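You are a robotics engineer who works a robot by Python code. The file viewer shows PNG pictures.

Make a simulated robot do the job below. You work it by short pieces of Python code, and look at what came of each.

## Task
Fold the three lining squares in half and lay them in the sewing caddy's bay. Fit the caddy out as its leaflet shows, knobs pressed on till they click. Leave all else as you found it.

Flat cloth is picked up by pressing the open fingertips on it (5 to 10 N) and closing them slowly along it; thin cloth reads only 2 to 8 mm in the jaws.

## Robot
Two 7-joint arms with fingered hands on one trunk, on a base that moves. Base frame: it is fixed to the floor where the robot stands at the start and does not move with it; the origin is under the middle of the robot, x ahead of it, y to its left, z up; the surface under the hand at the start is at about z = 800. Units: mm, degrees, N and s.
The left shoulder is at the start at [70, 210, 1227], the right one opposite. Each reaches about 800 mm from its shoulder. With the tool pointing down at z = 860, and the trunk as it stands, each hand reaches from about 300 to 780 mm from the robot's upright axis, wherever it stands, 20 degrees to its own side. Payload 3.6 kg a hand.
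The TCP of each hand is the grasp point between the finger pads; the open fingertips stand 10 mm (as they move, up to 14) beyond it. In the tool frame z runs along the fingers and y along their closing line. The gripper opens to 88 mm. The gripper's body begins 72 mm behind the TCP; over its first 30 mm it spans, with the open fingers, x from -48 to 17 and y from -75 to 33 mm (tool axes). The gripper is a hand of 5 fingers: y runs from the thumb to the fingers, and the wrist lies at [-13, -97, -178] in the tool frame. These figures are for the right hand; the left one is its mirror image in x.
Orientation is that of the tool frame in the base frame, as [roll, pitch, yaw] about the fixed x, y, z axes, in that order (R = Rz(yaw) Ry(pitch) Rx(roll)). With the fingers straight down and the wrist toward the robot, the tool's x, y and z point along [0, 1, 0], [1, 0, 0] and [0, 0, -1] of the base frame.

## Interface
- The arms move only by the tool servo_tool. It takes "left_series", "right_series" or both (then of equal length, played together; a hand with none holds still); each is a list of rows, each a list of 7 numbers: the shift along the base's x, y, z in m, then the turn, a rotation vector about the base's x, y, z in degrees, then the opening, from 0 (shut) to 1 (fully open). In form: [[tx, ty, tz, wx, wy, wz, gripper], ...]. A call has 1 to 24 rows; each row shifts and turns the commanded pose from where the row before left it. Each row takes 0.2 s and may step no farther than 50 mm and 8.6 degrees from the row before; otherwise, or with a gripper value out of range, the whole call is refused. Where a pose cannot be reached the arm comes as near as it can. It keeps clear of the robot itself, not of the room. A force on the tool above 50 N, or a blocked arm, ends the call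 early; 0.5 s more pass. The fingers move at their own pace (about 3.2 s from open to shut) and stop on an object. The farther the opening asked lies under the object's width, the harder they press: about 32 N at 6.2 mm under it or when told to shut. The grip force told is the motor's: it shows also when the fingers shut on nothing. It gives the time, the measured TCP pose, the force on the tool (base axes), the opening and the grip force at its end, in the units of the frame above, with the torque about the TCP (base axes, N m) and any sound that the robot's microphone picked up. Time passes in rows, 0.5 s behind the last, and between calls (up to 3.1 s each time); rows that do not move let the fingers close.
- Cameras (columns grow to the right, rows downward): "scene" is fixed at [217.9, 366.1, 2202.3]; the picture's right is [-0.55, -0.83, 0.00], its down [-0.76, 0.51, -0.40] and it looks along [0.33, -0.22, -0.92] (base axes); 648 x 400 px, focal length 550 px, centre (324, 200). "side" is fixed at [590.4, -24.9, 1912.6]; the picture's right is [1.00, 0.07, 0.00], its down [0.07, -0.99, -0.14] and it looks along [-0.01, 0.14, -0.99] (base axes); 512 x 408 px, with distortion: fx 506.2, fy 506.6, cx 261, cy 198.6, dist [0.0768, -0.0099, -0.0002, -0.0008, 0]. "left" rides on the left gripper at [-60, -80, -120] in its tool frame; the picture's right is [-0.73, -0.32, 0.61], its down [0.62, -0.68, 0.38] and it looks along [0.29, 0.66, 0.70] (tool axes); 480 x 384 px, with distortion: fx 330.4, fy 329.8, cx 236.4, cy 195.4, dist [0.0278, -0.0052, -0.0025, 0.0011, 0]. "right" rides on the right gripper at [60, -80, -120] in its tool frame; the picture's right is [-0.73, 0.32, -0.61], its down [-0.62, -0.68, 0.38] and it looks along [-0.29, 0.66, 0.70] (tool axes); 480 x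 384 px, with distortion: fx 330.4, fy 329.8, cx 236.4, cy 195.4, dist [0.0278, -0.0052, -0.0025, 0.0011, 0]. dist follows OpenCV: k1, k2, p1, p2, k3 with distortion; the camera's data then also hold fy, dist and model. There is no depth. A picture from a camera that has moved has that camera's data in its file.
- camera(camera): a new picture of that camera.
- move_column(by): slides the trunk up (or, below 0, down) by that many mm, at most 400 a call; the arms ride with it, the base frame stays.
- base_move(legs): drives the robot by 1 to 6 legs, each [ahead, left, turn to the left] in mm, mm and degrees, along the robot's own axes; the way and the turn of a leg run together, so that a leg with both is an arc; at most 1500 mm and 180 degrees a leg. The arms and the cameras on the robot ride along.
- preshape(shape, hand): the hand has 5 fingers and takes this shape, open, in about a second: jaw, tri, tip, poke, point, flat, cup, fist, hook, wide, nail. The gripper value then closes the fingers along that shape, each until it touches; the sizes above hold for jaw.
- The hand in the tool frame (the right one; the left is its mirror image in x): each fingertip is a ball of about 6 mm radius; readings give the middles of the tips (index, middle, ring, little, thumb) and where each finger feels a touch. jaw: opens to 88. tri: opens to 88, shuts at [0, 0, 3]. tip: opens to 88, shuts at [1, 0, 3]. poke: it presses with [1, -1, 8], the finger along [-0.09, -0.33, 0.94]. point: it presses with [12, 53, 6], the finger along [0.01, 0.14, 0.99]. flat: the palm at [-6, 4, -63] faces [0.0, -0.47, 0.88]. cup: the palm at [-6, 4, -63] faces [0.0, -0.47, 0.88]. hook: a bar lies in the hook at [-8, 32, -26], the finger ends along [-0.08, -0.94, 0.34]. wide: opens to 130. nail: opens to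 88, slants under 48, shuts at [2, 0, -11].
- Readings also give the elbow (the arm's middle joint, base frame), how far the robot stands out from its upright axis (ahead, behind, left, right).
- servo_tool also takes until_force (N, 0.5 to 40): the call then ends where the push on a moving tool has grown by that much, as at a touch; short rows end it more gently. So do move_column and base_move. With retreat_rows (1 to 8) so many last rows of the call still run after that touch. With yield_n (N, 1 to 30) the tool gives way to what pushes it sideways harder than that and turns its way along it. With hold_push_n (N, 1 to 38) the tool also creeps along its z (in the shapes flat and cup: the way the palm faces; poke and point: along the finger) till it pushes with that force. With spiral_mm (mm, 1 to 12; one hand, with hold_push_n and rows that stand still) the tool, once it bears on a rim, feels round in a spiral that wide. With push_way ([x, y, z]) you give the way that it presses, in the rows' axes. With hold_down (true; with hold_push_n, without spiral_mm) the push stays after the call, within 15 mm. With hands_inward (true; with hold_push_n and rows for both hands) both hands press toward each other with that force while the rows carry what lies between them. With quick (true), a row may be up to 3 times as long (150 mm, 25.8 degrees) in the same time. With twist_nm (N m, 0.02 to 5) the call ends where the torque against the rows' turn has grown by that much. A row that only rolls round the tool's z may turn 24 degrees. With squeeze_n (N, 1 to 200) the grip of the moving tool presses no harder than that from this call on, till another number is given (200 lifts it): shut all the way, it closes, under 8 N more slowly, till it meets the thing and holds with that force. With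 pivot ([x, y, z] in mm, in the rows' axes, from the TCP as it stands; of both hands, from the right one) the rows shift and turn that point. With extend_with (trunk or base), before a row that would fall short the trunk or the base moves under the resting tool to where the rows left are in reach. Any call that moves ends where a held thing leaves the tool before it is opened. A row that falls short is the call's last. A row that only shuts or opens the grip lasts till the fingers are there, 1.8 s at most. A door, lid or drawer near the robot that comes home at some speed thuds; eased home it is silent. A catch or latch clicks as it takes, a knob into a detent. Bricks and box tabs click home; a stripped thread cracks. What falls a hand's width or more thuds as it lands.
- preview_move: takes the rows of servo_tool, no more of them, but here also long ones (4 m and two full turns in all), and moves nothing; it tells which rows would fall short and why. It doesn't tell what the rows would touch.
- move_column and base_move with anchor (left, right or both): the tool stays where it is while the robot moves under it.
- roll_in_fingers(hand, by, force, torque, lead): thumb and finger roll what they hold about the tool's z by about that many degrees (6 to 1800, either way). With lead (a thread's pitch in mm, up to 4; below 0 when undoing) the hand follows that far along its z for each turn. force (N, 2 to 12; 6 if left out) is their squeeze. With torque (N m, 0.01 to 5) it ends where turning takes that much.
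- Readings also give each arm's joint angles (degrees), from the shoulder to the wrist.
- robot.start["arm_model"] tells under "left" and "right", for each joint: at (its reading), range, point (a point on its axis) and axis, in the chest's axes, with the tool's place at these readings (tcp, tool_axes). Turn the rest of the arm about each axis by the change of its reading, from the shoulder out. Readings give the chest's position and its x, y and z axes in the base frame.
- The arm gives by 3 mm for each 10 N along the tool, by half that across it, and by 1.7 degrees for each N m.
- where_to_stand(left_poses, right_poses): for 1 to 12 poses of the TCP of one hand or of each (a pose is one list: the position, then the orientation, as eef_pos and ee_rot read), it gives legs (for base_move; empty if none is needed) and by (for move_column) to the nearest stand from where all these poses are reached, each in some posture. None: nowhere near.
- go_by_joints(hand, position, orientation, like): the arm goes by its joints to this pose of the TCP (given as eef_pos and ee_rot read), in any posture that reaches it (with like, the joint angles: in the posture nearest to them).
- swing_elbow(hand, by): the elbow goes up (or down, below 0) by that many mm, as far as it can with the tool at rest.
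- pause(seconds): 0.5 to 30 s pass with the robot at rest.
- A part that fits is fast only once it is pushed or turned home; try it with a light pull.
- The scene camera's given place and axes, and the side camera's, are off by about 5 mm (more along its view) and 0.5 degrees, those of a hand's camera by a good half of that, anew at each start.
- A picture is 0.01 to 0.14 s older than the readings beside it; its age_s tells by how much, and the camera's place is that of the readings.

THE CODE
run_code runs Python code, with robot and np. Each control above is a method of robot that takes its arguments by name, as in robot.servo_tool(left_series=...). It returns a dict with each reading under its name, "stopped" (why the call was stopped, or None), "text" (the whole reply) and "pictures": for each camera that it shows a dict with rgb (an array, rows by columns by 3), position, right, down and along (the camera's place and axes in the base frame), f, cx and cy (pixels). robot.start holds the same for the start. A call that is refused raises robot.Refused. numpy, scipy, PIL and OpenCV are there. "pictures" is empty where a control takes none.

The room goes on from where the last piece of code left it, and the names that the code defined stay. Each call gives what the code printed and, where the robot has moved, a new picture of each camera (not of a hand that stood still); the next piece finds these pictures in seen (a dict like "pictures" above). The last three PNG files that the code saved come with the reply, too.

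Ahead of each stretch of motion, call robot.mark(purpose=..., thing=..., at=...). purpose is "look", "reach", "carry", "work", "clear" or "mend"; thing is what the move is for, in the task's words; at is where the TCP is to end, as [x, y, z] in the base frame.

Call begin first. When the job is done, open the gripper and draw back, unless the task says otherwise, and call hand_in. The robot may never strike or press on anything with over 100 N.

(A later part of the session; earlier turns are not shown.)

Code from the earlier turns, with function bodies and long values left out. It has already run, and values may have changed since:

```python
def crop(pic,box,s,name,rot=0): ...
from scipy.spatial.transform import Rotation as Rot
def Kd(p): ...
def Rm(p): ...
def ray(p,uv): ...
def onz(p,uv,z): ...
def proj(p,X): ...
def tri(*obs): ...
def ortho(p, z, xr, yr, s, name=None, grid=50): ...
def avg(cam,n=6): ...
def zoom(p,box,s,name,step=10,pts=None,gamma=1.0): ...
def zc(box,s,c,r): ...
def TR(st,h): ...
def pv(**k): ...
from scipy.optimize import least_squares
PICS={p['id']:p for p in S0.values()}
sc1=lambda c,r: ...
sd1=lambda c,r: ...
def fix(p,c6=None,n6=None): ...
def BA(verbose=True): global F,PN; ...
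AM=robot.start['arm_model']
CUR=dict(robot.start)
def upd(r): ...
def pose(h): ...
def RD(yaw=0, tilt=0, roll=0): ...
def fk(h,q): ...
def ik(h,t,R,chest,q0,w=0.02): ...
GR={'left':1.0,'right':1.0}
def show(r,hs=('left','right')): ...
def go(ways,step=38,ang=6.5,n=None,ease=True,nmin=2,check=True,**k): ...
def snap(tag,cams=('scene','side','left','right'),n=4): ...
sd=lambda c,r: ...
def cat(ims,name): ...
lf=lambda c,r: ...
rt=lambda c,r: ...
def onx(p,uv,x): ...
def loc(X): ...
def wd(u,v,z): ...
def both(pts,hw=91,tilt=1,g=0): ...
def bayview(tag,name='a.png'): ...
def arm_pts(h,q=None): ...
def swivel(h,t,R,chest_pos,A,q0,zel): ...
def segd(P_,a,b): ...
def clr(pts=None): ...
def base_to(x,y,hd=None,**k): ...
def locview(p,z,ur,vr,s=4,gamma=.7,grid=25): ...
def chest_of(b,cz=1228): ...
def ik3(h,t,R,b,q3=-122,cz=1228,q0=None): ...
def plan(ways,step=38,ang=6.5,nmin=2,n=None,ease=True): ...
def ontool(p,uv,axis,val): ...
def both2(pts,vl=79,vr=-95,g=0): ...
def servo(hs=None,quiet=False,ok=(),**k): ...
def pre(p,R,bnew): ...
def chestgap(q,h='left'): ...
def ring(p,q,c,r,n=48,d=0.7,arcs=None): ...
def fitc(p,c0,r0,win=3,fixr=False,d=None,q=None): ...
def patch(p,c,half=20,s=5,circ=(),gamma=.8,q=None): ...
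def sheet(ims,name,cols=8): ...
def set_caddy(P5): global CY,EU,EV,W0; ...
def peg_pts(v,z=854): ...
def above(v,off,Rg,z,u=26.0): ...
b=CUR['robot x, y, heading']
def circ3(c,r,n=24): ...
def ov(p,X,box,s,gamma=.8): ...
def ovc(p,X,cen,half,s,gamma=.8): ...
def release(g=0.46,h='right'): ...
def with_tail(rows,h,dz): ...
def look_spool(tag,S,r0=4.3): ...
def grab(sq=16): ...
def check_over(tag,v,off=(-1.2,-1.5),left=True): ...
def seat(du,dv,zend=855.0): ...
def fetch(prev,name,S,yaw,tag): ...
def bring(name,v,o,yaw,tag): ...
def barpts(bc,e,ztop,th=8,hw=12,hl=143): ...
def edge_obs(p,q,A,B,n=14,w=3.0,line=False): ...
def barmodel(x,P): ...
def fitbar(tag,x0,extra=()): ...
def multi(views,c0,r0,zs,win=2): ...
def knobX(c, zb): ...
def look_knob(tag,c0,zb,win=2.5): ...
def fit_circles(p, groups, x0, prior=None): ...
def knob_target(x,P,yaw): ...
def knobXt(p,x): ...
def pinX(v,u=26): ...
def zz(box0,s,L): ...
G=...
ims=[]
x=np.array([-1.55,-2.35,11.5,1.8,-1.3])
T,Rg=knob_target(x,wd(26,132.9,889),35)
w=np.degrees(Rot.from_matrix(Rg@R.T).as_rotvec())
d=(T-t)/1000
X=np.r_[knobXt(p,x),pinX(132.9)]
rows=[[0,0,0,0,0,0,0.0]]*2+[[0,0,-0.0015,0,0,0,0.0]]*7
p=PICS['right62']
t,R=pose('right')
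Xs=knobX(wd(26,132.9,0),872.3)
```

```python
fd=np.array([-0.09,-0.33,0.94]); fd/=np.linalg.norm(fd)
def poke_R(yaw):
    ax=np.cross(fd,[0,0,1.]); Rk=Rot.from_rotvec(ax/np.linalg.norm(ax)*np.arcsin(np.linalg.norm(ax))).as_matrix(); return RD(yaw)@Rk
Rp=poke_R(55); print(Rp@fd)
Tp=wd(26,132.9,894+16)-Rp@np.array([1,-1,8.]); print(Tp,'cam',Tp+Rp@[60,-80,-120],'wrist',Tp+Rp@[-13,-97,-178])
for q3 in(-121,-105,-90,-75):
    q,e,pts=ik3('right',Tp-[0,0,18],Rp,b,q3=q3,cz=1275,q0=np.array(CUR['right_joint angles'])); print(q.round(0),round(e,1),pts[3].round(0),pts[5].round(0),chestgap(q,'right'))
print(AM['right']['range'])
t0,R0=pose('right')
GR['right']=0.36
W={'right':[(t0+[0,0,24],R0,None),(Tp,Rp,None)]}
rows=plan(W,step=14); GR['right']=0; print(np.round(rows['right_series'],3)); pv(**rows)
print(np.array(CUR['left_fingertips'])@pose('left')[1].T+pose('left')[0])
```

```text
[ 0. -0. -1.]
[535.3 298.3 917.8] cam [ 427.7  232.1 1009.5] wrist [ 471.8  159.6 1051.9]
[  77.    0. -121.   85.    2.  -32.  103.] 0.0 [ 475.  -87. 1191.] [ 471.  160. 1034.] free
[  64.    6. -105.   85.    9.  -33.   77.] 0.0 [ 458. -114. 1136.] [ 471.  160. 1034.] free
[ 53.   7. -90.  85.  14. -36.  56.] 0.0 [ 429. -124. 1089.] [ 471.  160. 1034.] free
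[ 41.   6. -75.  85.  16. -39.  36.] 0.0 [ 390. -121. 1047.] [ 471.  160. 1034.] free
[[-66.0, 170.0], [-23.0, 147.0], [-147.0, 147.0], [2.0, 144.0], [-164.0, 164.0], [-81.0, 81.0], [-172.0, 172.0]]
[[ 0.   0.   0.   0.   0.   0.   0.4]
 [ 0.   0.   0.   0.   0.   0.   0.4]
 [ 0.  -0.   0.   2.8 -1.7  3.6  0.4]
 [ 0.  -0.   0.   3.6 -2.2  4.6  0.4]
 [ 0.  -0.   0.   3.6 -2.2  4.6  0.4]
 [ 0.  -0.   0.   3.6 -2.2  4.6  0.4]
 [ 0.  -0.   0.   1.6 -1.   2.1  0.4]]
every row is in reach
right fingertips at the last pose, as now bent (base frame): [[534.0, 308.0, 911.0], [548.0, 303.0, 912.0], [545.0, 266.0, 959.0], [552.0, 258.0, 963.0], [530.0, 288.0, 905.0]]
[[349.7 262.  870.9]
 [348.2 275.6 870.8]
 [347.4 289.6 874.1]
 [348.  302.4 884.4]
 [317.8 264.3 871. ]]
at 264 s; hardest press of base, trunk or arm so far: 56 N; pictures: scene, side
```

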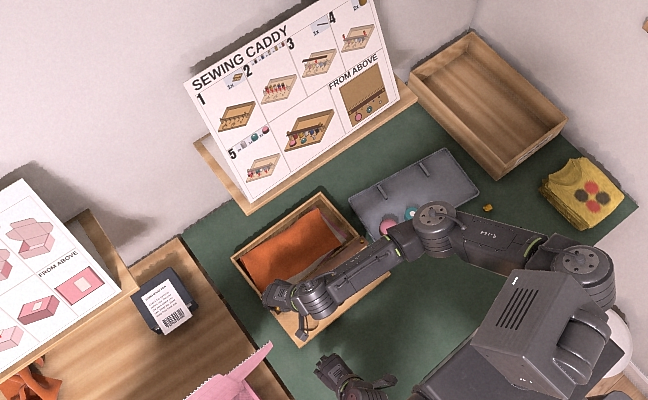

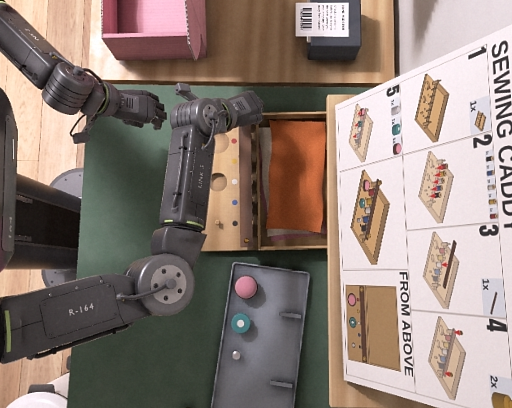

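```python
Tp=wd(26,132.9,894+19)-Rp@np.array([1,-1,8.])
robot.mark(purpose='reach',thing='knob',at=(Tp-[0,0,19]).tolist())
r=servo(right_series=[[0,0,0.007,0,0,0,0.0],[0,0,0,0,0,0,0.36]],quiet=True); GR['right']=0.36
show(r,('right',))
t0,R0=pose('right')
r=go({'right':[(t0+[0,0,24],R0,None),(Tp,Rp,None)]},step=16)
r=upd(robot.preshape(shape='poke',hand='right')); show(r,('right',)); print(CUR['right_fingertips'])
snap('63',['right','left','scene'],5); p=PICS['right63']; t,R=pose('right'); print('tip',loc(t+R@[1,-1,8]))
Xs=np.r_[knobX(wd(26,132.9,0),872.3),[t+R@[1,-1,8]]]
cat([ovc(p,Xs,wd(26,133,897),48,8),ovc(PICS['left63'],Xs,wd(26,133,897),40,10)],'a.png')
zoom(PICS['scene63'],(475,195,505,225),24,'b.png',step=0,gamma=.6)
```

```text
t 266.4 stopped: None chest [97.7, 65.5, 1276.0] base [94.9, 61.9, 6.1]
  right [536.1, 302.3, 882.0] [178.4, -1.0, 125.3] F [-0.1, 0.0, 1.4] M [-0.07, 0.05, 0.01] w 32.2 gf 0.0 elb [433.0, -58.0, 1107.0] q [56.2, -4.5, -91.7, 76.2, 22.7, -62.3, 65.0]
   right joints allow a turn about the tool's z of : [40.0, -50.0]
   hardest press of base, trunk or arm so far : 56 N
   stops so far : 5
t 268.6 stopped: None chest [97.7, 65.1, 1276.5] base [94.9, 61.9, 6.1]
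  right [535.2, 298.1, 920.7] [160.6, -5.2, 145.6] F [0.6, 0.3, -0.8] M [0.07, 0.04, 0.09] w 32.2 gf 0.0 elb [445.0, -129.0, 1106.0] q [56.5, 8.8, -92.2, 89.8, 13.8, -39.0, 60.2]
   right joints allow a turn about the tool's z of : [50.0, -110.0]
   hardest press of base, trunk or arm so far : 56 N
   stops so far : 5
t 270.1 stopped: None chest [97.8, 65.0, 1276.5] base [94.9, 61.9, 6.1]
  right [535.3, 298.1, 920.8] [160.6, -5.2, 145.5] F [0.7, 0.4, -1.1] M [0.07, 0.04, 0.08] w 0.0 gf 0.0 elb [445.0, -128.0, 1106.0] q [56.5, 8.8, -92.2, 89.8, 13.8, -39.0, 60.2]
   hardest press of base, trunk or arm so far : 56 N
   stops so far : 5
[[1.3, 4.1, 3.7], [-8.0, -1.7, -37.6], [-20.8, -6.5, -41.7], [-31.0, -6.6, -47.2], [10.4, 1.2, -33.2]]
tip [ 26.  132.7 913. ]
at 270 s; hardest press of base, trunk or arm so far: 56 N; pictures: scene, right, side, a.png, b.png
```

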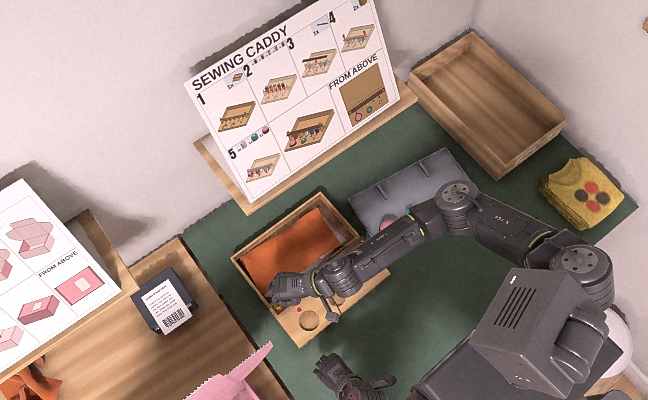

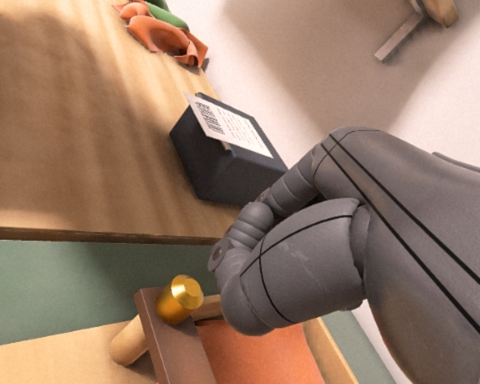

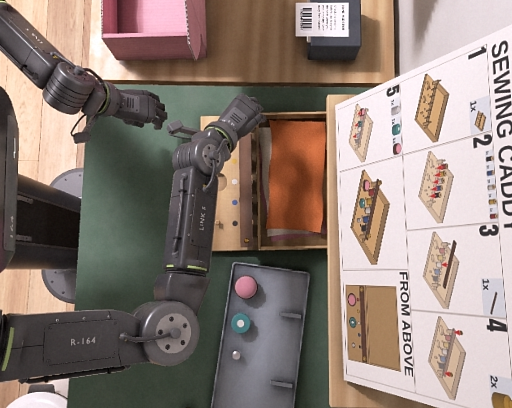

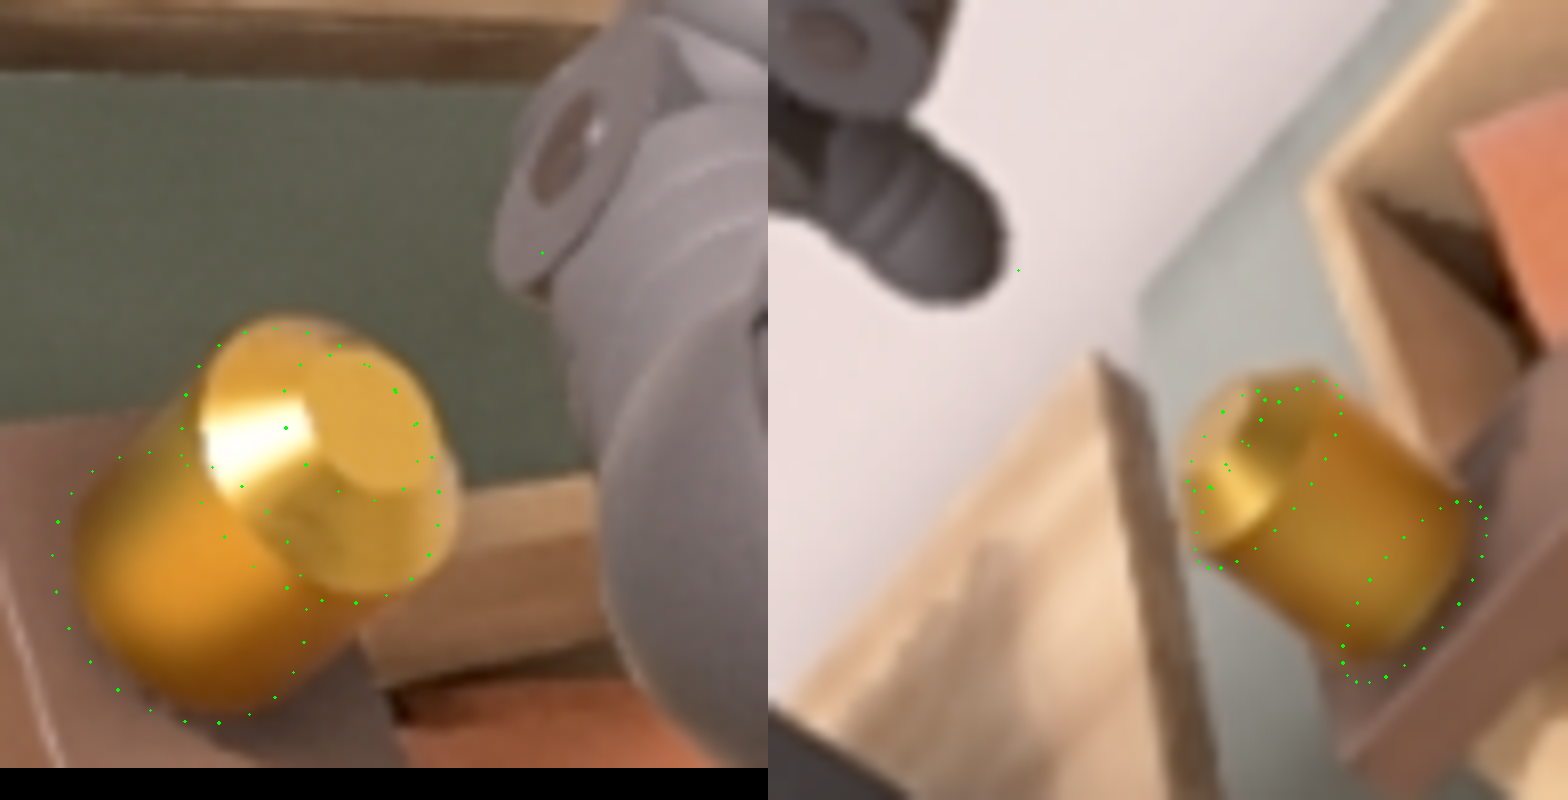

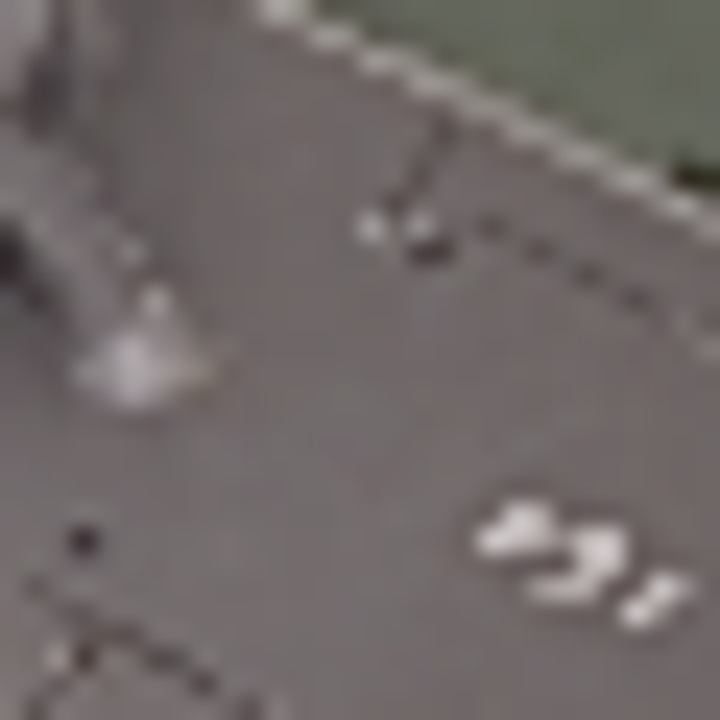

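```python
t,R=pose('right'); ball=t+R@np.array([1.2,3.7,3.5]); d=wd(26,132.9,0)-ball; d[2]=-8; print(d,ball)
robot.mark(purpose='work',thing='knob',at=(t+d-[0,0,12]).tolist())
g_=GR['right']
rows=[[*(d/1000),0,0,0,g_],[0,0,-0.005,0,0,0,g_],[0,0,-0.004,0,0,0,g_]]+[[0,0,-0.002,0,0,0,g_]]*8
r=servo(right_series=rows,until_force=34)
print(CUR['right_fingertips'])
snap('64',['right','left'],4); p=PICS['right64']; t,R=pose('right'); print('ball',loc(t+R@np.array(CUR['right_fingertips'][0])))
Xs=knobX(wd(26,132.9,0),872.3)
cat([ovc(p,Xs,wd(26,133,890),48,8),ovc(PICS['left64'],Xs,wd(26,133,890),40,10)],'a.png')
```

```text
[-1.9 -2.  -8. ] [536.8 302.7 918.8]
t 272.8 stopped: None chest [94.7, 63.1, 1276.8] base [94.9, 61.9, 6.1]
  right [532.3, 296.5, 899.3] [159.9, -5.3, 145.8] F [0.5, -1.4, 23.5] M [0.09, -0.03, 0.1] w 0.0 gf 0.1 elb [434.0, -127.0, 1091.0] q [53.1, 8.4, -91.9, 86.6, 10.2, -35.9, 60.2]
   right_touch : [[0.0, 2.2, 8.4], None, None, None, None]
   right joints allow a turn about the tool's z of : [60.0, -100.0]
   heard : snap
   hardest press of base, trunk or arm so far : 56 N
   stops so far : 5
[[1.6, 1.6, 2.9], [-7.7, -3.0, -39.0], [-20.6, -6.0, -46.7], [-30.8, -6.8, -52.7], [4.6, -3.0, -34.2]]
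ball [ 23.3 132.  897.3]
at 273 s; hardest press of base, trunk or arm so far: 56 N; pictures: scene, right, side, a.png
```

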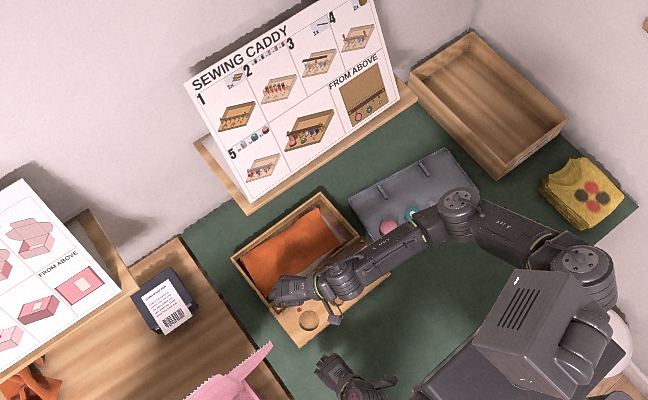

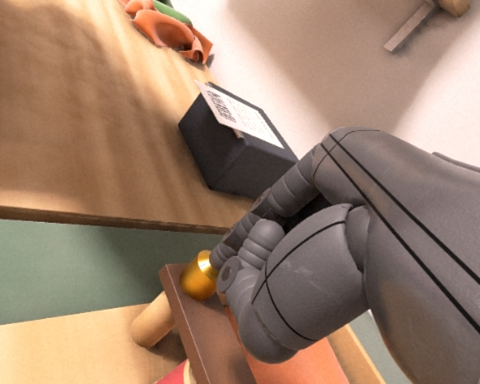

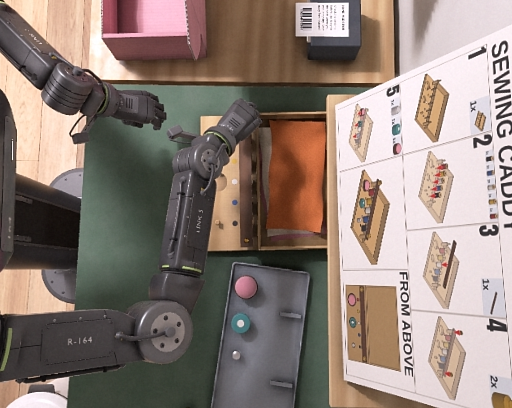

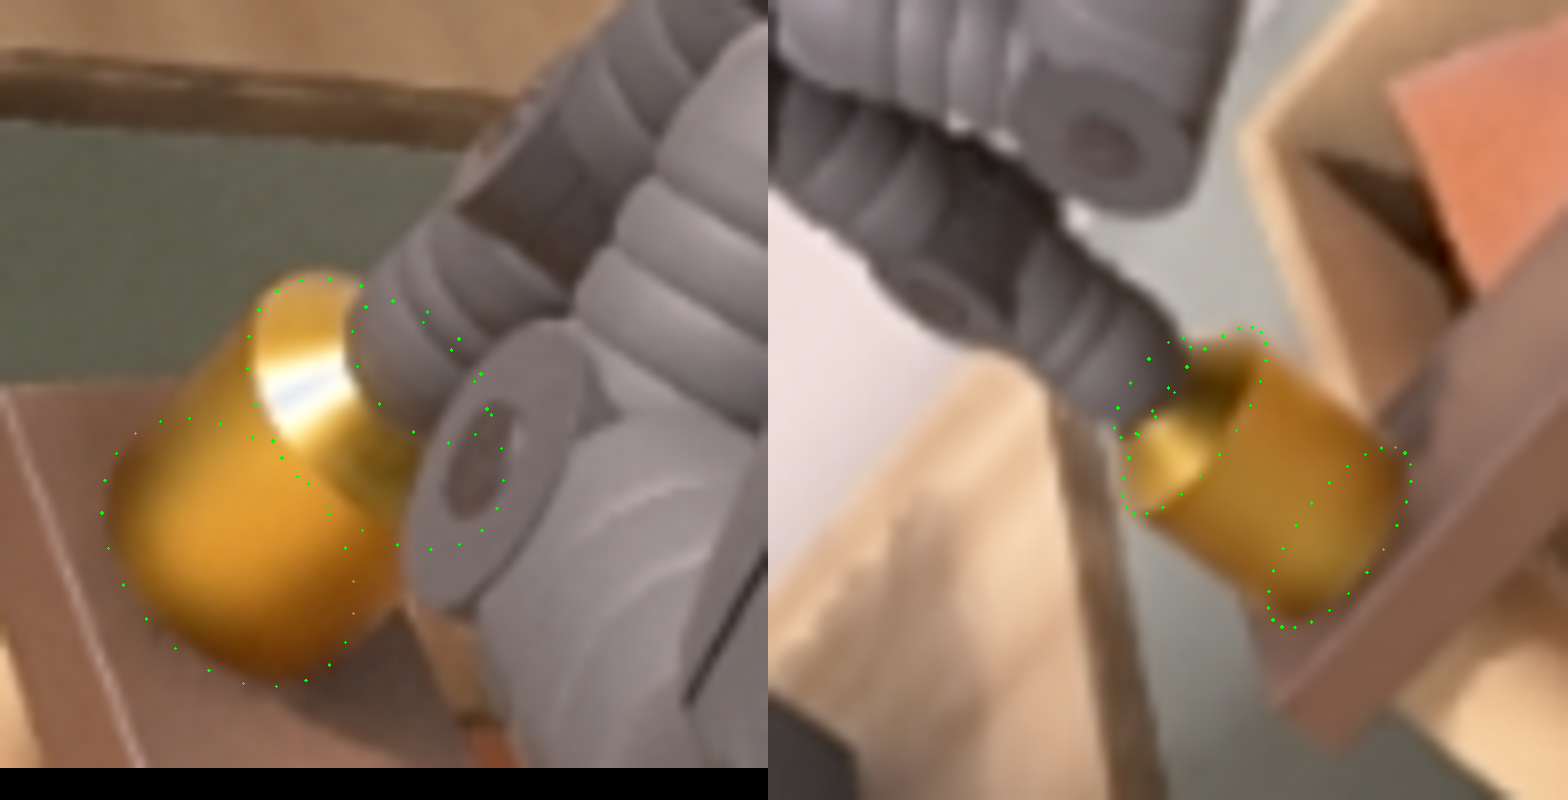

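```python
t0,R0=pose('right'); Rg=RD(35); g=wd(26,132.9,885.6)+Rg@np.array([0.5,1.0,0])
robot.mark(purpose='reach',thing='knob',at=g.tolist())
g_=GR['right']
r=servo(right_series=[[0,0,0.010,0,0,0,g_]]+plan({'right':[(t0+[0,0,10],R0,None),(g+[0,0,28],Rg,None)]},step=14)['right_series'],quiet=True)
r=upd(robot.preshape(shape='tri',hand='right')); GR['right']=1.0; show(r,('right',)); print(CUR['right_fingertips'])
```

```text
t 275.8 stopped: None chest [97.8, 65.4, 1275.4] base [94.9, 61.9, 6.1]
  right [536.6, 301.9, 912.3] [-179.1, -0.1, 124.9] F [-0.2, -0.4, -0.3] M [0.05, -0.05, 0.01] w 79.4 gf 0.0 elb [443.0, -54.0, 1124.0] q [59.9, -5.0, -90.0, 78.5, 28.3, -67.6, 63.0]
   hardest press of base, trunk or arm so far : 56 N
   stops so far : 5
[[8.0, 47.8, 3.7], [-8.1, 43.9, 4.2], [-20.6, -6.0, -46.7], [-30.3, -6.5, -52.0], [0.2, -46.4, 2.1]]
at 276 s; hardest press of base, trunk or arm so far: 56 N; pictures: scene, right, side
```

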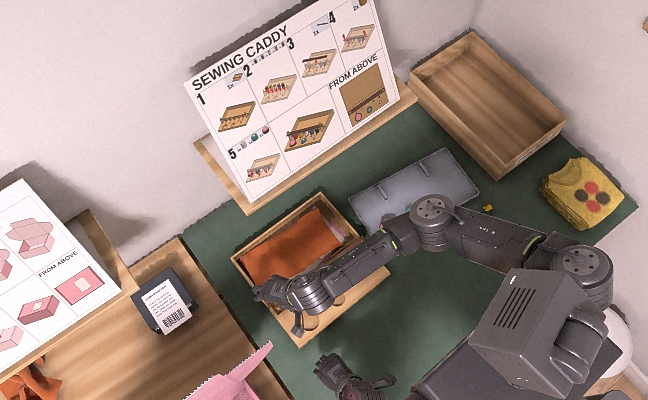

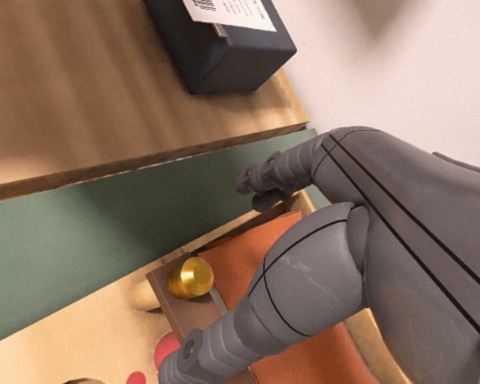

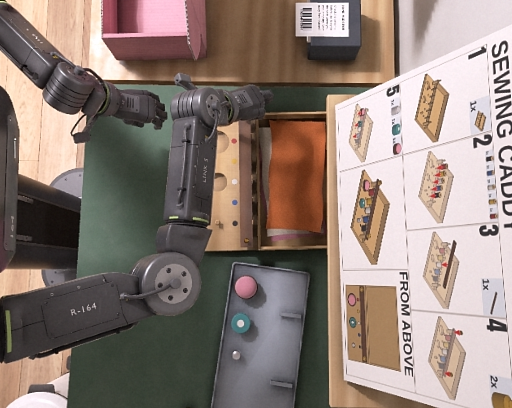

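```python
snap('65',['scene'],8)
r=go({'right':[(g,Rg,0.33)]},n=6,squeeze_n=8); 
grab(8); f0=np.array(CUR['right_force']); z0=pose('right')[0][2]
robot.mark(purpose='work',thing='knob',at=(g+[0,0,2]).tolist())
r=servo(right_series=[[0,0,0.001,0,0,0,0.0]]*2+[[0,0,0,0,0,0,0.0]]*2,until_force=3.5)
print('f0',f0,'dz',pose('right')[0][2]-z0)
snap('66',['right','left'],4); p=PICS['right66']
cat([ovc(p,Xs,wd(26,133,885),48,8),ovc(PICS['left66'],Xs,wd(26,133,890),40,10)],'a.png')
zoom(PICS['scene65'],(478,198,498,218),36,'b.png',step=0,gamma=.6)
```

```text
t 278.0 stopped: None chest [97.7, 65.3, 1275.4] base [94.9, 61.9, 6.1]
  right [535.5, 302.1, 885.4] [-180.0, 0.0, 124.9] F [0.1, 0.9, 1.3] M [-0.17, 0.09, 0.0] w 29.5 gf 0.0 elb [434.0, -53.0, 1111.0] q [57.2, -5.5, -91.6, 75.5, 24.7, -64.3, 64.0]
   right joints allow a turn about the tool's z of : [40.0, -90.0]
   hardest press of base, trunk or arm so far : 56 N
   stops so far : 5
w 12.5 gf 5.9 touch [[3.6, 7.1, 2.9], [-5.2, 7.1, 4.3], None, None, [0.2, -10.4, 1.0]]
t 281.5 stopped: stopped in row 4 (right hand): the force on the tool changed by as much as was asked; the commanded pose now lies on the row's line, as far along as the tool got chest [98.2, 66.0, 1275.4] base [94.9, 61.9, 6.1]
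  right [535.7, 301.7, 885.4] [-180.0, 0.1, 124.9] F [0.8, 2.3, 1.0] M [-0.12, 0.08, 0.03] w 12.5 gf 8.0 elb [435.0, -54.0, 1111.0] q [57.1, -5.3, -91.6, 75.9, 24.6, -64.4, 64.0]
   left_mean force : [-0.28, 0.28, -0.05]
   right_mean force : [0.54, 2.22, -0.94]
   right_touch : [[3.7, 7.8, 1.5], [-5.3, 7.1, 3.1], None, None, [0.5, -10.3, 1.4]]
   right joints allow a turn about the tool's z of : [40.0, -90.0]
   hardest press of base, trunk or arm so far : 56 N
   stops so far : 5
   stopped in row 4 (right hand) : the force on the tool changed by as much as was asked; the commanded pose now lies on the row's line, as far along as the tool got
f0 [0.7 1.3 1.2] dz 0.10000000000002274
at 282 s; hardest press of base, trunk or arm so far: 56 N; pictures: scene, right, side, a.png, b.png
```

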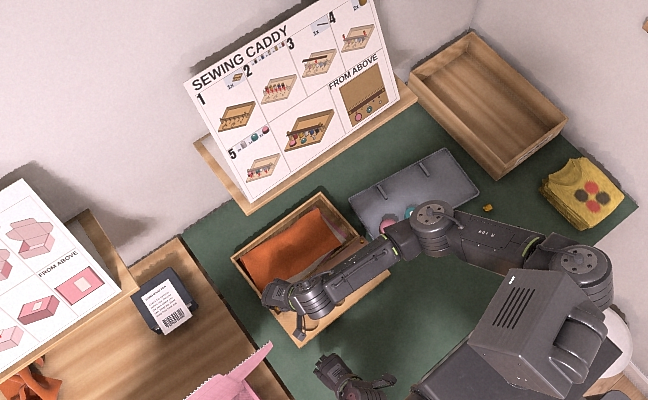

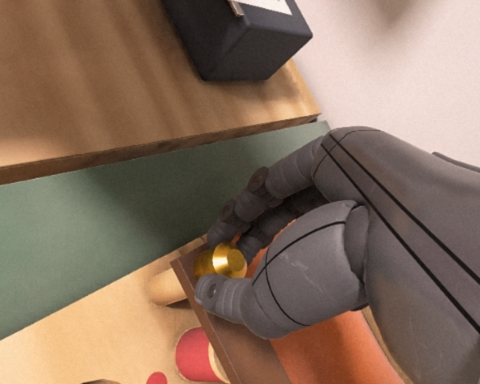

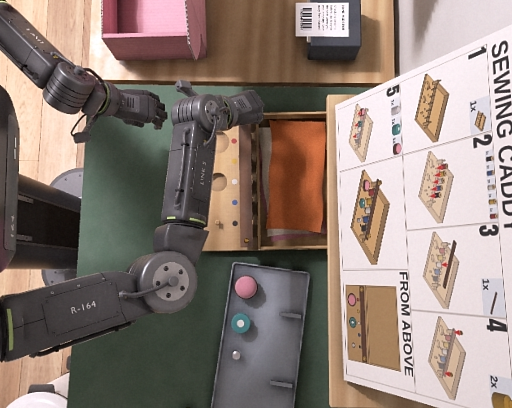

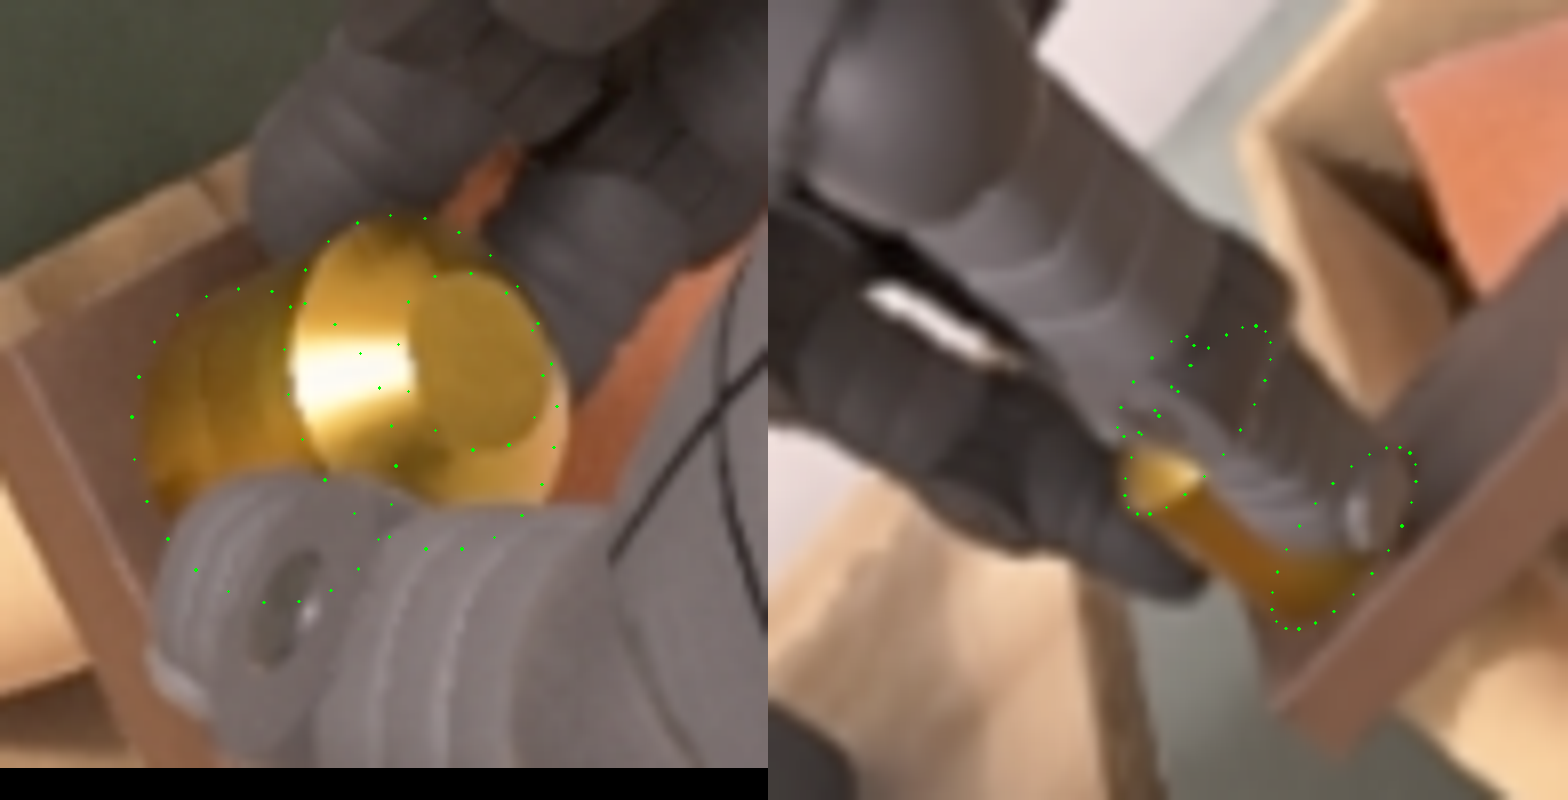

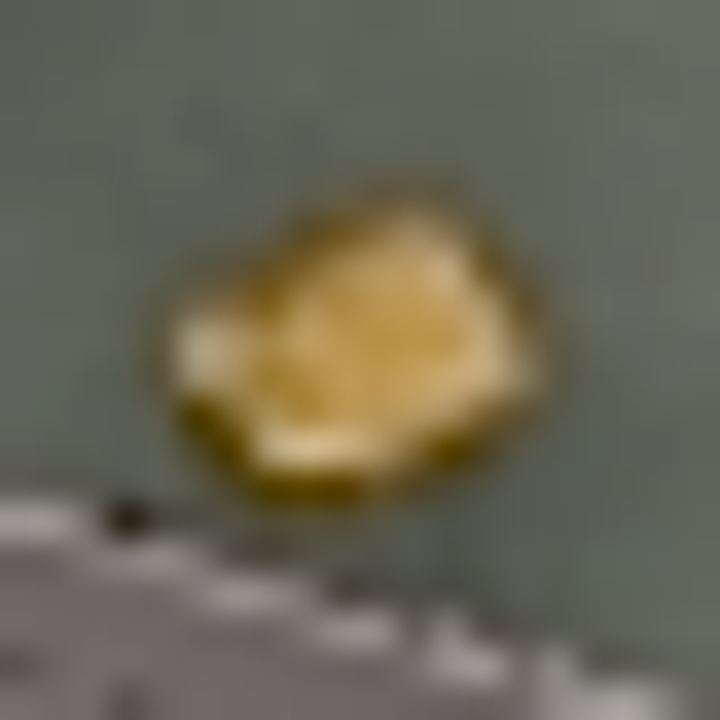

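```python
kc=onz(fix(PICS['scene65']),zc((478,198),36,360,350),809.5); print(kc)
t0,R0=pose('right')
robot.mark(purpose='clear',thing='knob',at=(t0+[0,0,30]).tolist())
release(0.36)
H=kc+[-4,8,58]; Rg=RD(0)
robot.mark(purpose='mend',thing='dropped knob',at=kc.tolist())
W={'right':[(t0+[0,0,28],R0,None),(np.array([520,180,920.]),RD(26),None),(np.array([480,-150,905.]),RD(5),None),(H,Rg,None)]}
rows=plan(W,step=42)
P=np.cumsum(np.array(rows['right_series'])[:,:3],0)*1000+t0; print(P.round(0))
p=robot.preview_move(**rows); assert 'every row is in reach' in p['text'],p['text']
r=servo(**rows)
snap('67',['right','scene'],6); p=PICS['right67']
cat([zoom(p,(0,0,480,384),2,None,step=0),ovc(p,[kc],kc,32,12,.7)],'a.png')
```

```text
[ 463.1 -324.   809.5]
[[ 536.  302.  909.]
 [ 534.  290.  916.]
 [ 529.  251.  918.]
 [ 523.  204.  919.]
 [ 518.  165.  919.]
 [ 514.  129.  919.]
 [ 509.   93.  918.]
 [ 505.   56.  917.]
 [ 501.   20.  915.]
 [ 496.  -16.  913.]
 [ 492.  -52.  911.]
 [ 488.  -88.  909.]
 [ 483. -124.  906.]
 [ 479. -159.  903.]
 [ 474. -195.  898.]
 [ 470. -230.  890.]
 [ 466. -265.  881.]
 [ 461. -300.  871.]
 [ 459. -316.  867.]]
t 288.5 stopped: None chest [96.8, 62.6, 1275.1] base [94.9, 61.9, 6.1]
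  right [459.5, -316.2, 868.0] [180.0, -0.3, 90.2] F [0.2, 0.6, 1.4] M [-0.1, 0.11, -0.02] w 32.2 gf 0.1 elb [212.0, -445.0, 1270.0] q [55.1, 95.9, -110.0, 121.0, -3.9, -28.9, 96.5]
   right joints allow a turn about the tool's z of : [100.0, -20.0]
   hardest press of base, trunk or arm so far : 56 N
   stops so far : 5
at 289 s; hardest press of base, trunk or arm so far: 56 N; pictures: scene, right, side, a.png
```

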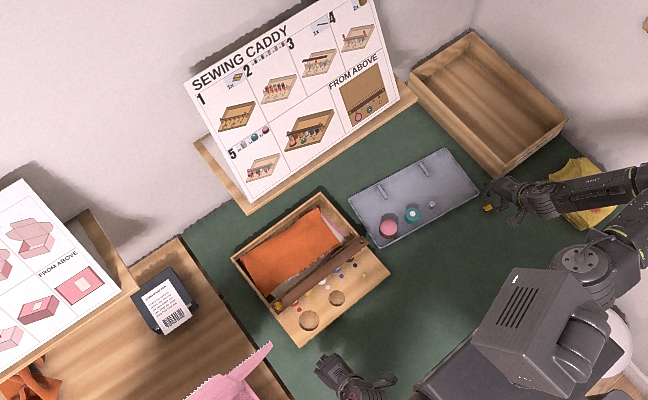

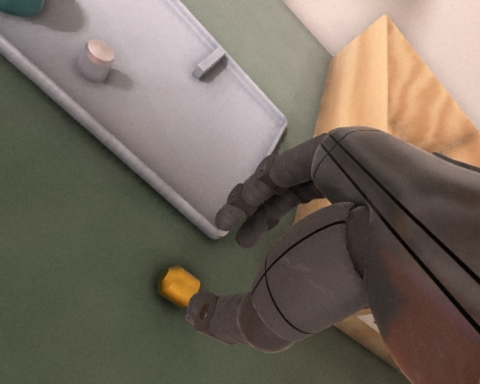

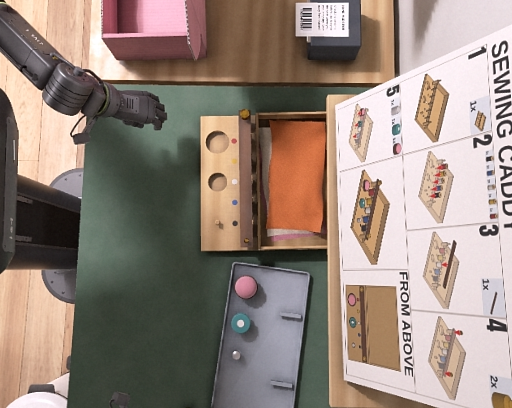

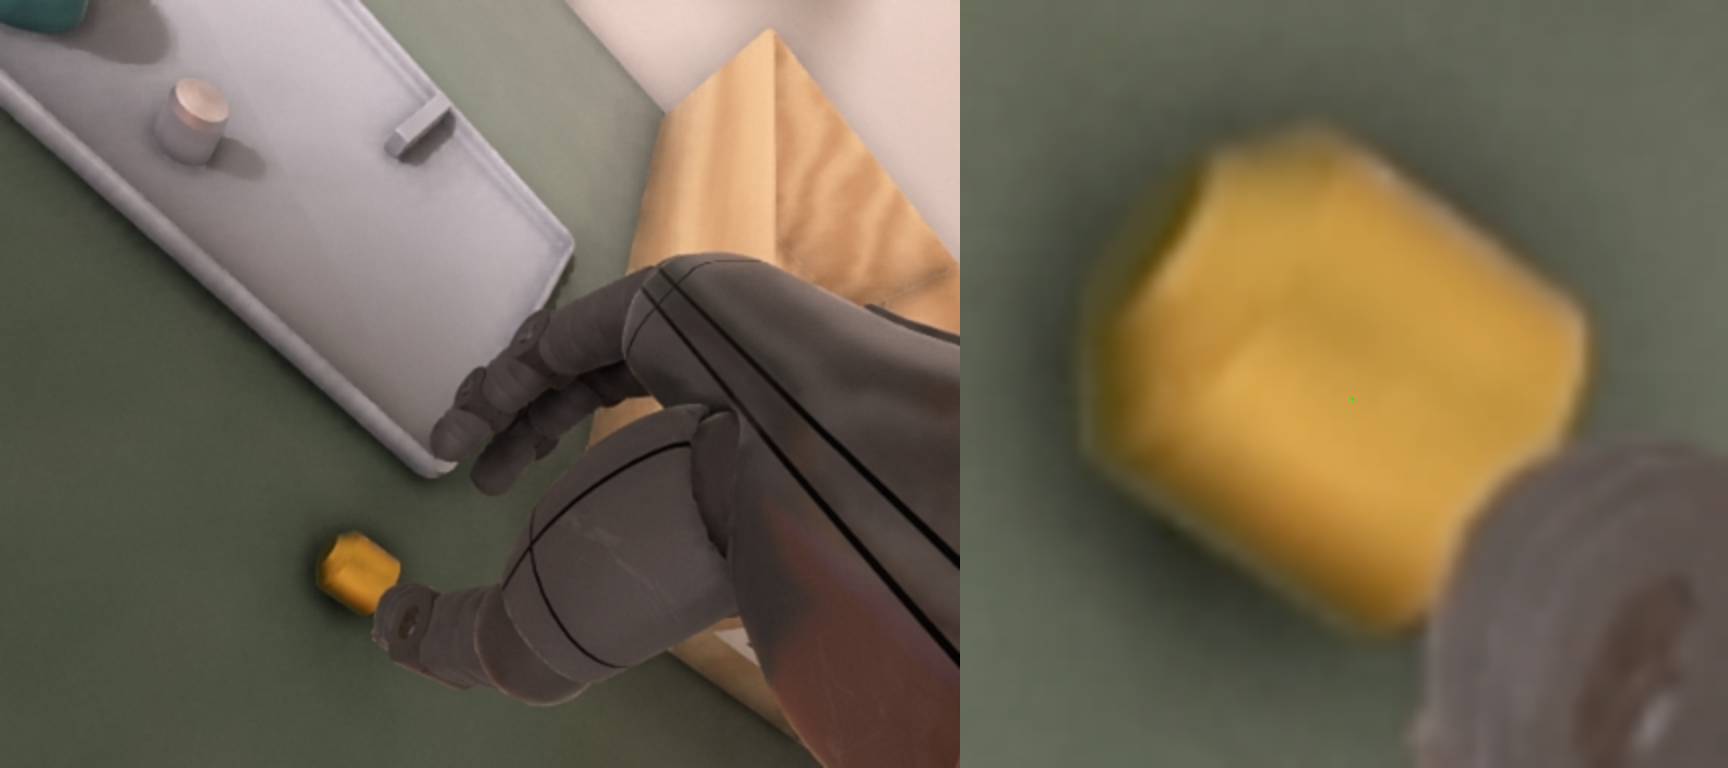

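```python
u_,v_=proj(fix(p),kc)[0]; box0=(int(u_)-32,int(v_)-32)
def zz2(L): return zz(box0,12,[(a-960,b_) for a,b_ in L])
def lying(x,h,r,n=360):
    a=np.linspace(0,2*np.pi,n); ax=np.array([np.cos(np.radians(x[2])),np.sin(np.radians(x[2])),0]); s=np.array([-ax[1],ax[0],0])
    return np.array([x[0],x[1],809.6])+ax*h+r*(np.cos(a)[:,None]*s+np.sin(a)[:,None]*np.array([0,0,1.]))
G=[(20.3,5,zz2([(1213,165),(1200,210),(1170,265),(1125,320)])),(16,9.5,zz2([(1325,128),(1088,450),(1260,325),(1083,400)])),(0,9.5,zz2([(1588,335),(1570,420),(1540,460),(1390,635),(1575,305)]))]
q=fix(p)
def res(x): return np.concatenate([[np.linalg.norm(proj(q,lying(x,h,r,1440))-uv,axis=1).min() for uv in U] for h,r,U in G])
s=least_squares(res,[463,-333,90],diff_step=1e-3); print(s.x,s.fun.round(1)); xl=s.x
X=np.concatenate([lying(xl,h,r,30) for h,r,_ in G])
cat([ovc(p,X,kc,32,12,.7),ovc(PICS['scene67'],X[::3],kc,10,38,.7)],'a.png')
ax=np.array([np.cos(np.radians(xl[2])),np.sin(np.radians(xl[2])),0]); yawk=xl[2]-90
GP=np.array([xl[0],xl[1],809.6])+ax*9
b=CUR['robot x, y, heading']
for roll in(-30,-38,-45):
  for tilt in (0,):
    Rg=RD(yawk,tilt,roll); T=GP-Rg@np.array([0,0,3.])
    for q3 in(-140,-120,-100):
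        qq,e,pts=ik3('right',T,Rg,b,q3=q3,cz=1275,q0=np.array(CUR['right_joint angles'])); print(roll,qq.round(0),round(e,1),'elb',pts[3].round(0),'wr',pts[5].round(0),'cam',(T+Rg@[60,-80,-120]).round(0))
for roll in(45,52,60):
    Rg=RD(5,0,roll); T=wd(26,-133,882)
    for q3 in(-140,-120,-100):
        qq,e,pts=ik3('right',T,Rg,b,q3=q3,cz=1275,q0=np.array([70,30,-112,105,20,-57,88.])); print(roll,qq.round(0),round(e,1),'elb',pts[3].round(0),'wr',pts[5].round(0))
```

```text
[ 463.3 -331.    90.3] [0.4 0.3 0.5 0.6 0.2 0.2 0.  0.9 0.  0.1 0.7 0.3 0.2]
-30 [  71.   69. -140.  116.   -6.  -71.   99.] 0.0 elb [ 329. -406. 1213.] wr [ 366. -243.  972.] cam [ 383. -209.  886.]
-30 [  55.   73. -120.  116.   -8.  -70.   92.] 0.0 elb [ 299. -417. 1198.] wr [ 366. -243.  972.] cam [ 383. -209.  886.]
-30 [  38.   75. -100.  116.   -9.  -69.   86.] 0.0 elb [ 277. -422. 1187.] wr [ 366. -243.  972.] cam [ 383. -209.  886.]
-38 [  69.   63. -140.  115.   -3.  -80.   97.] 0.0 elb [ 350. -389. 1199.] wr [ 366. -221.  960.] cam [ 383. -199.  870.]
-38 [  54.   68. -120.  115.   -7.  -80.   89.] 0.0 elb [ 315. -404. 1182.] wr [ 366. -221.  960.] cam [ 383. -199.  870.]
-38 [  37.   70. -100.  115.   -9.  -79.   82.] 0.0 elb [ 288. -411. 1168.] wr [ 366. -221.  960.] cam [ 383. -199.  870.]
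-45 [ -0.  63. -56. 113. -19. -81.  63.] 2.6 elb [ 228. -402. 1116.] wr [ 365. -207.  947.] cam [ 383. -193.  854.]
-45 [ -2.  63. -54. 113. -19. -81.  62.] 1.9 elb [ 224. -401. 1113.] wr [ 365. -206.  947.] cam [ 383. -193.  854.]
-45 [ -3.  62. -52. 113. -20. -81.  61.] 1.3 elb [ 221. -400. 1111.] wr [ 365. -205.  947.] cam [ 383. -193.  854.]
45 [  76.   44. -128.  107.  -31.  -29.  172.] 0.1 elb [ 428. -314. 1200.] wr [ 474. -107.  999.]
45 [  70.   47. -120.  107.  -26.  -26.  162.] 0.0 elb [ 413. -326. 1183.] wr [ 474. -107.  999.]
45 [  54.   51. -100.  107.  -10.  -23.  136.] 0.0 elb [ 379. -342. 1145.] wr [ 474. -107.  999.]
52 [  60.   50. -109.  104.  -40.  -20.  172.] 0.4 elb [ 389. -338. 1157.] wr [ 475. -120.  982.]
52 [  59.   50. -109.  104.  -40.  -20.  172.] 0.1 elb [ 389. -338. 1156.] wr [ 475. -120.  982.]
52 [  52.   51. -100.  104.  -32.  -17.  160.] 0.0 elb [ 374. -344. 1140.] wr [ 475. -120.  982.]
60 [ 35.  51. -80. 100. -49.  -7. 172.] 1.0 elb [ 336. -346. 1102.] wr [ 476. -132.  961.]
60 [ 35.  51. -79. 100. -50.  -7. 172.] 0.7 elb [ 335. -346. 1101.] wr [ 476. -132.  961.]
60 [ 34.  51. -79. 100. -50.  -7. 172.] 0.3 elb [ 334. -346. 1100.] wr [ 476. -132.  960.]
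at 289 s; hardest press of base, trunk or arm so far: 56 N; pictures: a.png
```

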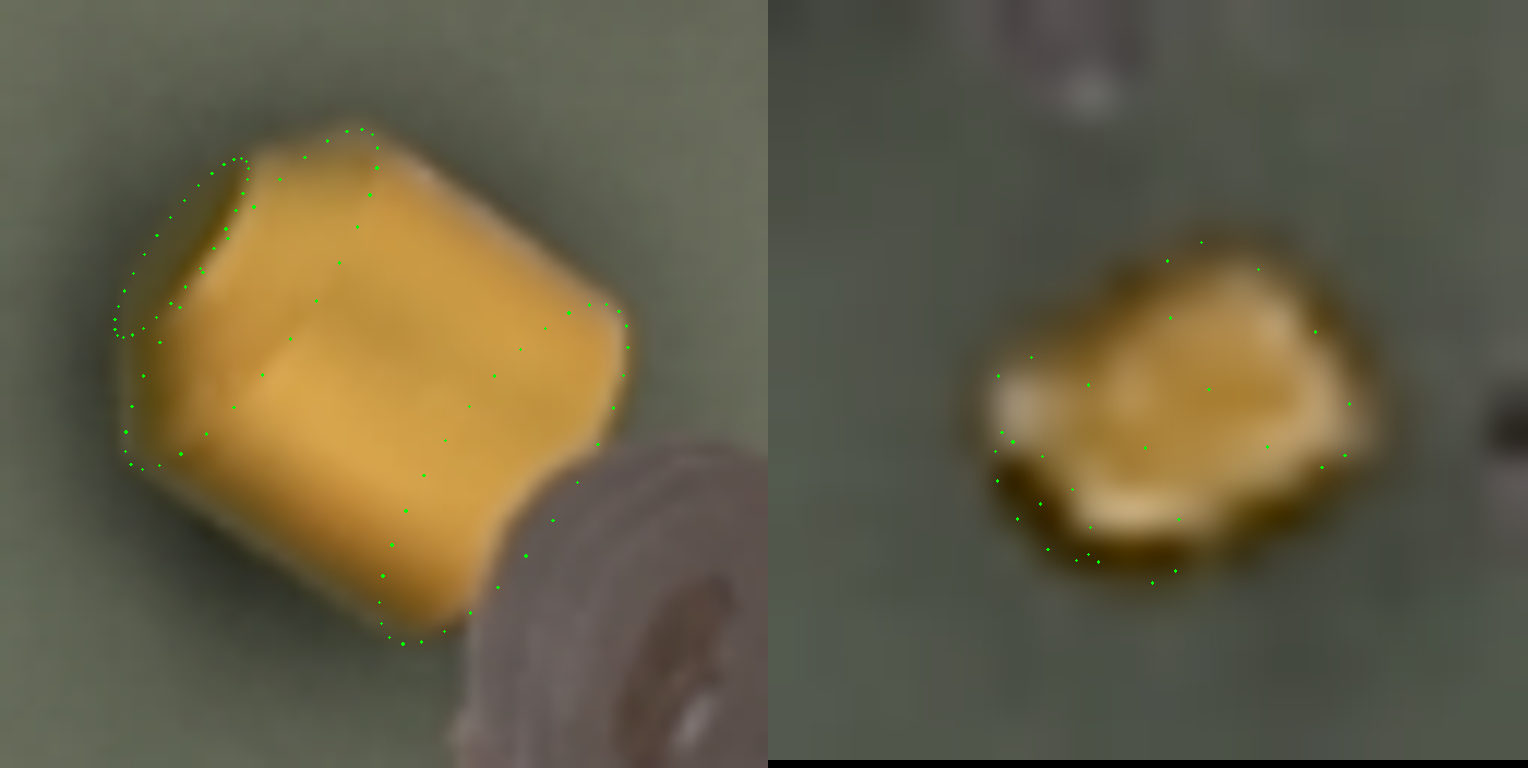

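```python
for yaw in(-20,0,15,30,45,60):
    Rg=RD(yaw,0,54); T=wd(26,-133,884)
    for q3 in(-120,-100,-85):
        qq,e,pts=ik3('right',T,Rg,b,q3=q3,cz=1275,q0=np.array([60,45,-105,105,-20,-27,140.])); print(yaw,qq.round(0),round(e,1),'elb',pts[3].round(0),'wr',pts[5].round(0))
```

```text
-20 [  55.   46. -110.  112.  -29.  -54.  172.] 0.1 elb [ 391. -320. 1133.] wr [416. -73. 978.]
-20 [  47.   47. -100.  112.  -29.  -51.  165.] 0.0 elb [ 369. -328. 1114.] wr [416. -73. 978.]
-20 [ 35.  48. -85. 112. -27. -47. 155.] 0.0 elb [ 337. -333. 1088.] wr [416. -73. 978.]
0 [  56.   51. -106.  106.  -39.  -25.  172.] 0.2 elb [ 381. -340. 1147.] wr [ 462. -115.  978.]
0 [  51.   51. -100.  106.  -35.  -23.  166.] 0.0 elb [ 370. -344. 1136.] wr [ 462. -115.  978.]
0 [ 39.  52. -85. 106. -23. -19. 147.] 0.0 elb [ 344. -348. 1112.] wr [ 462. -115.  978.]
15 [  69.   47. -120.   98.   95.   15.   39.] 0.0 elb [ 411. -326. 1179.] wr [ 504. -135.  978.]
15 [  54.   51. -100.   98.   89.    4.   37.] 0.0 elb [ 379. -341. 1145.] wr [ 504. -135.  978.]
15 [ 47.  51. -90.  98. -50.   0. 172.] 0.1 elb [ 365. -344. 1129.] wr [ 505. -135.  978.]
30 [  71.   44. -120.   88.   26.   20.  104.] 0.0 elb [ 424. -311. 1182.] wr [ 551. -144.  978.]
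30 [  57.   47. -100.   88.  -14.   19.  135.] 0.0 elb [ 396. -325. 1148.] wr [ 551. -144.  978.]
30 [ 47.  47. -85.  88. -39.  22. 154.] 0.0 elb [ 375. -328. 1122.] wr [ 551. -144.  978.]
45 [  71.   38. -120.   75.    4.   37.  121.] 0.0 elb [ 441. -283. 1180.] wr [ 597. -140.  978.]
45 [  60.   41. -100.   75.  -21.   38.  137.] 0.0 elb [ 416. -297. 1146.] wr [ 597. -140.  978.]
45 [ 51.  41. -85.  75. -37.  42. 147.] 0.0 elb [ 398. -300. 1121.] wr [ 597. -140.  978.]
60 [  71.   29. -120.   61.   -4.   55.  123.] 0.0 elb [ 456. -242. 1171.] wr [ 642. -124.  978.]
60 [  62.   32. -100.   61.  -25.   57.  133.] 0.0 elb [ 437. -255. 1141.] wr [ 642. -124.  978.]
60 [ 54.  33. -85.  61. -39.  61. 140.] 0.0 elb [ 422. -258. 1118.] wr [ 642. -124.  978.]
at 289 s; hardest press of base, trunk or arm so far: 56 N; pictures: none, as the robot has not moved
```

```python
r=upd(robot.preshape(shape='tip',hand='right')); GR['right']=1.0; print(CUR['right_fingertips'])
Rg=RD(yawk,0,-36); GP=np.array([xl[0],xl[1],809.8])+ax*9.5
Tk=GP-Rg@np.array([0.5,0,2.8]); pre=Tk-Rg@np.array([0,0,20.])
robot.mark(purpose='mend',thing='dropped knob',at=Tk.tolist())
rows=plan({'right':[(pre,Rg,0.40)]},step=8,ang=5)
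for a in rows['right_series']: a[6]=0.40
p=robot.preview_move(**rows); assert 'every row is in reach' in p['text'],p['text']
r=servo(**rows); GR['right']=0.40
print(CUR['right_fingertips'])
snap('68',['right'],5); p=PICS['right68']
X=np.concatenate([lying(xl,h,r_,30) for h,r_,_ in G])
cat([zoom(p,(0,0,480,384),2,None,step=0),ovc(p,X,GP,40,10,.7)],'a.png')
```

```text
[[0.9, 49.1, 2.2], [-7.4, -4.1, -37.9], [-21.0, -5.9, -45.8], [-31.3, -6.8, -51.6], [0.5, -49.8, 0.8]]
t 291.9 stopped: None chest [97.0, 62.9, 1275.5] base [94.9, 61.9, 6.1]
  right [463.5, -308.0, 828.4] [-180.0, 36.2, 90.2] F [-0.1, 1.2, 2.4] M [-0.03, 0.12, -0.07] w 35.1 gf 0.0 elb [311.0, -408.0, 1191.0] q [54.1, 70.9, -118.3, 119.3, -6.5, -80.3, 87.3]
   right joints allow a turn about the tool's z of : [0.0, -180.0]
   hardest press of base, trunk or arm so far : 56 N
   stops so far : 5
[[-0.4, 22.3, 3.5], [-8.3, -3.9, -40.1], [-21.0, -5.9, -45.8], [-31.3, -6.8, -51.6], [-0.2, -23.8, 3.2]]
at 292 s; hardest press of base, trunk or arm so far: 56 N; pictures: scene, right, side, a.png
```

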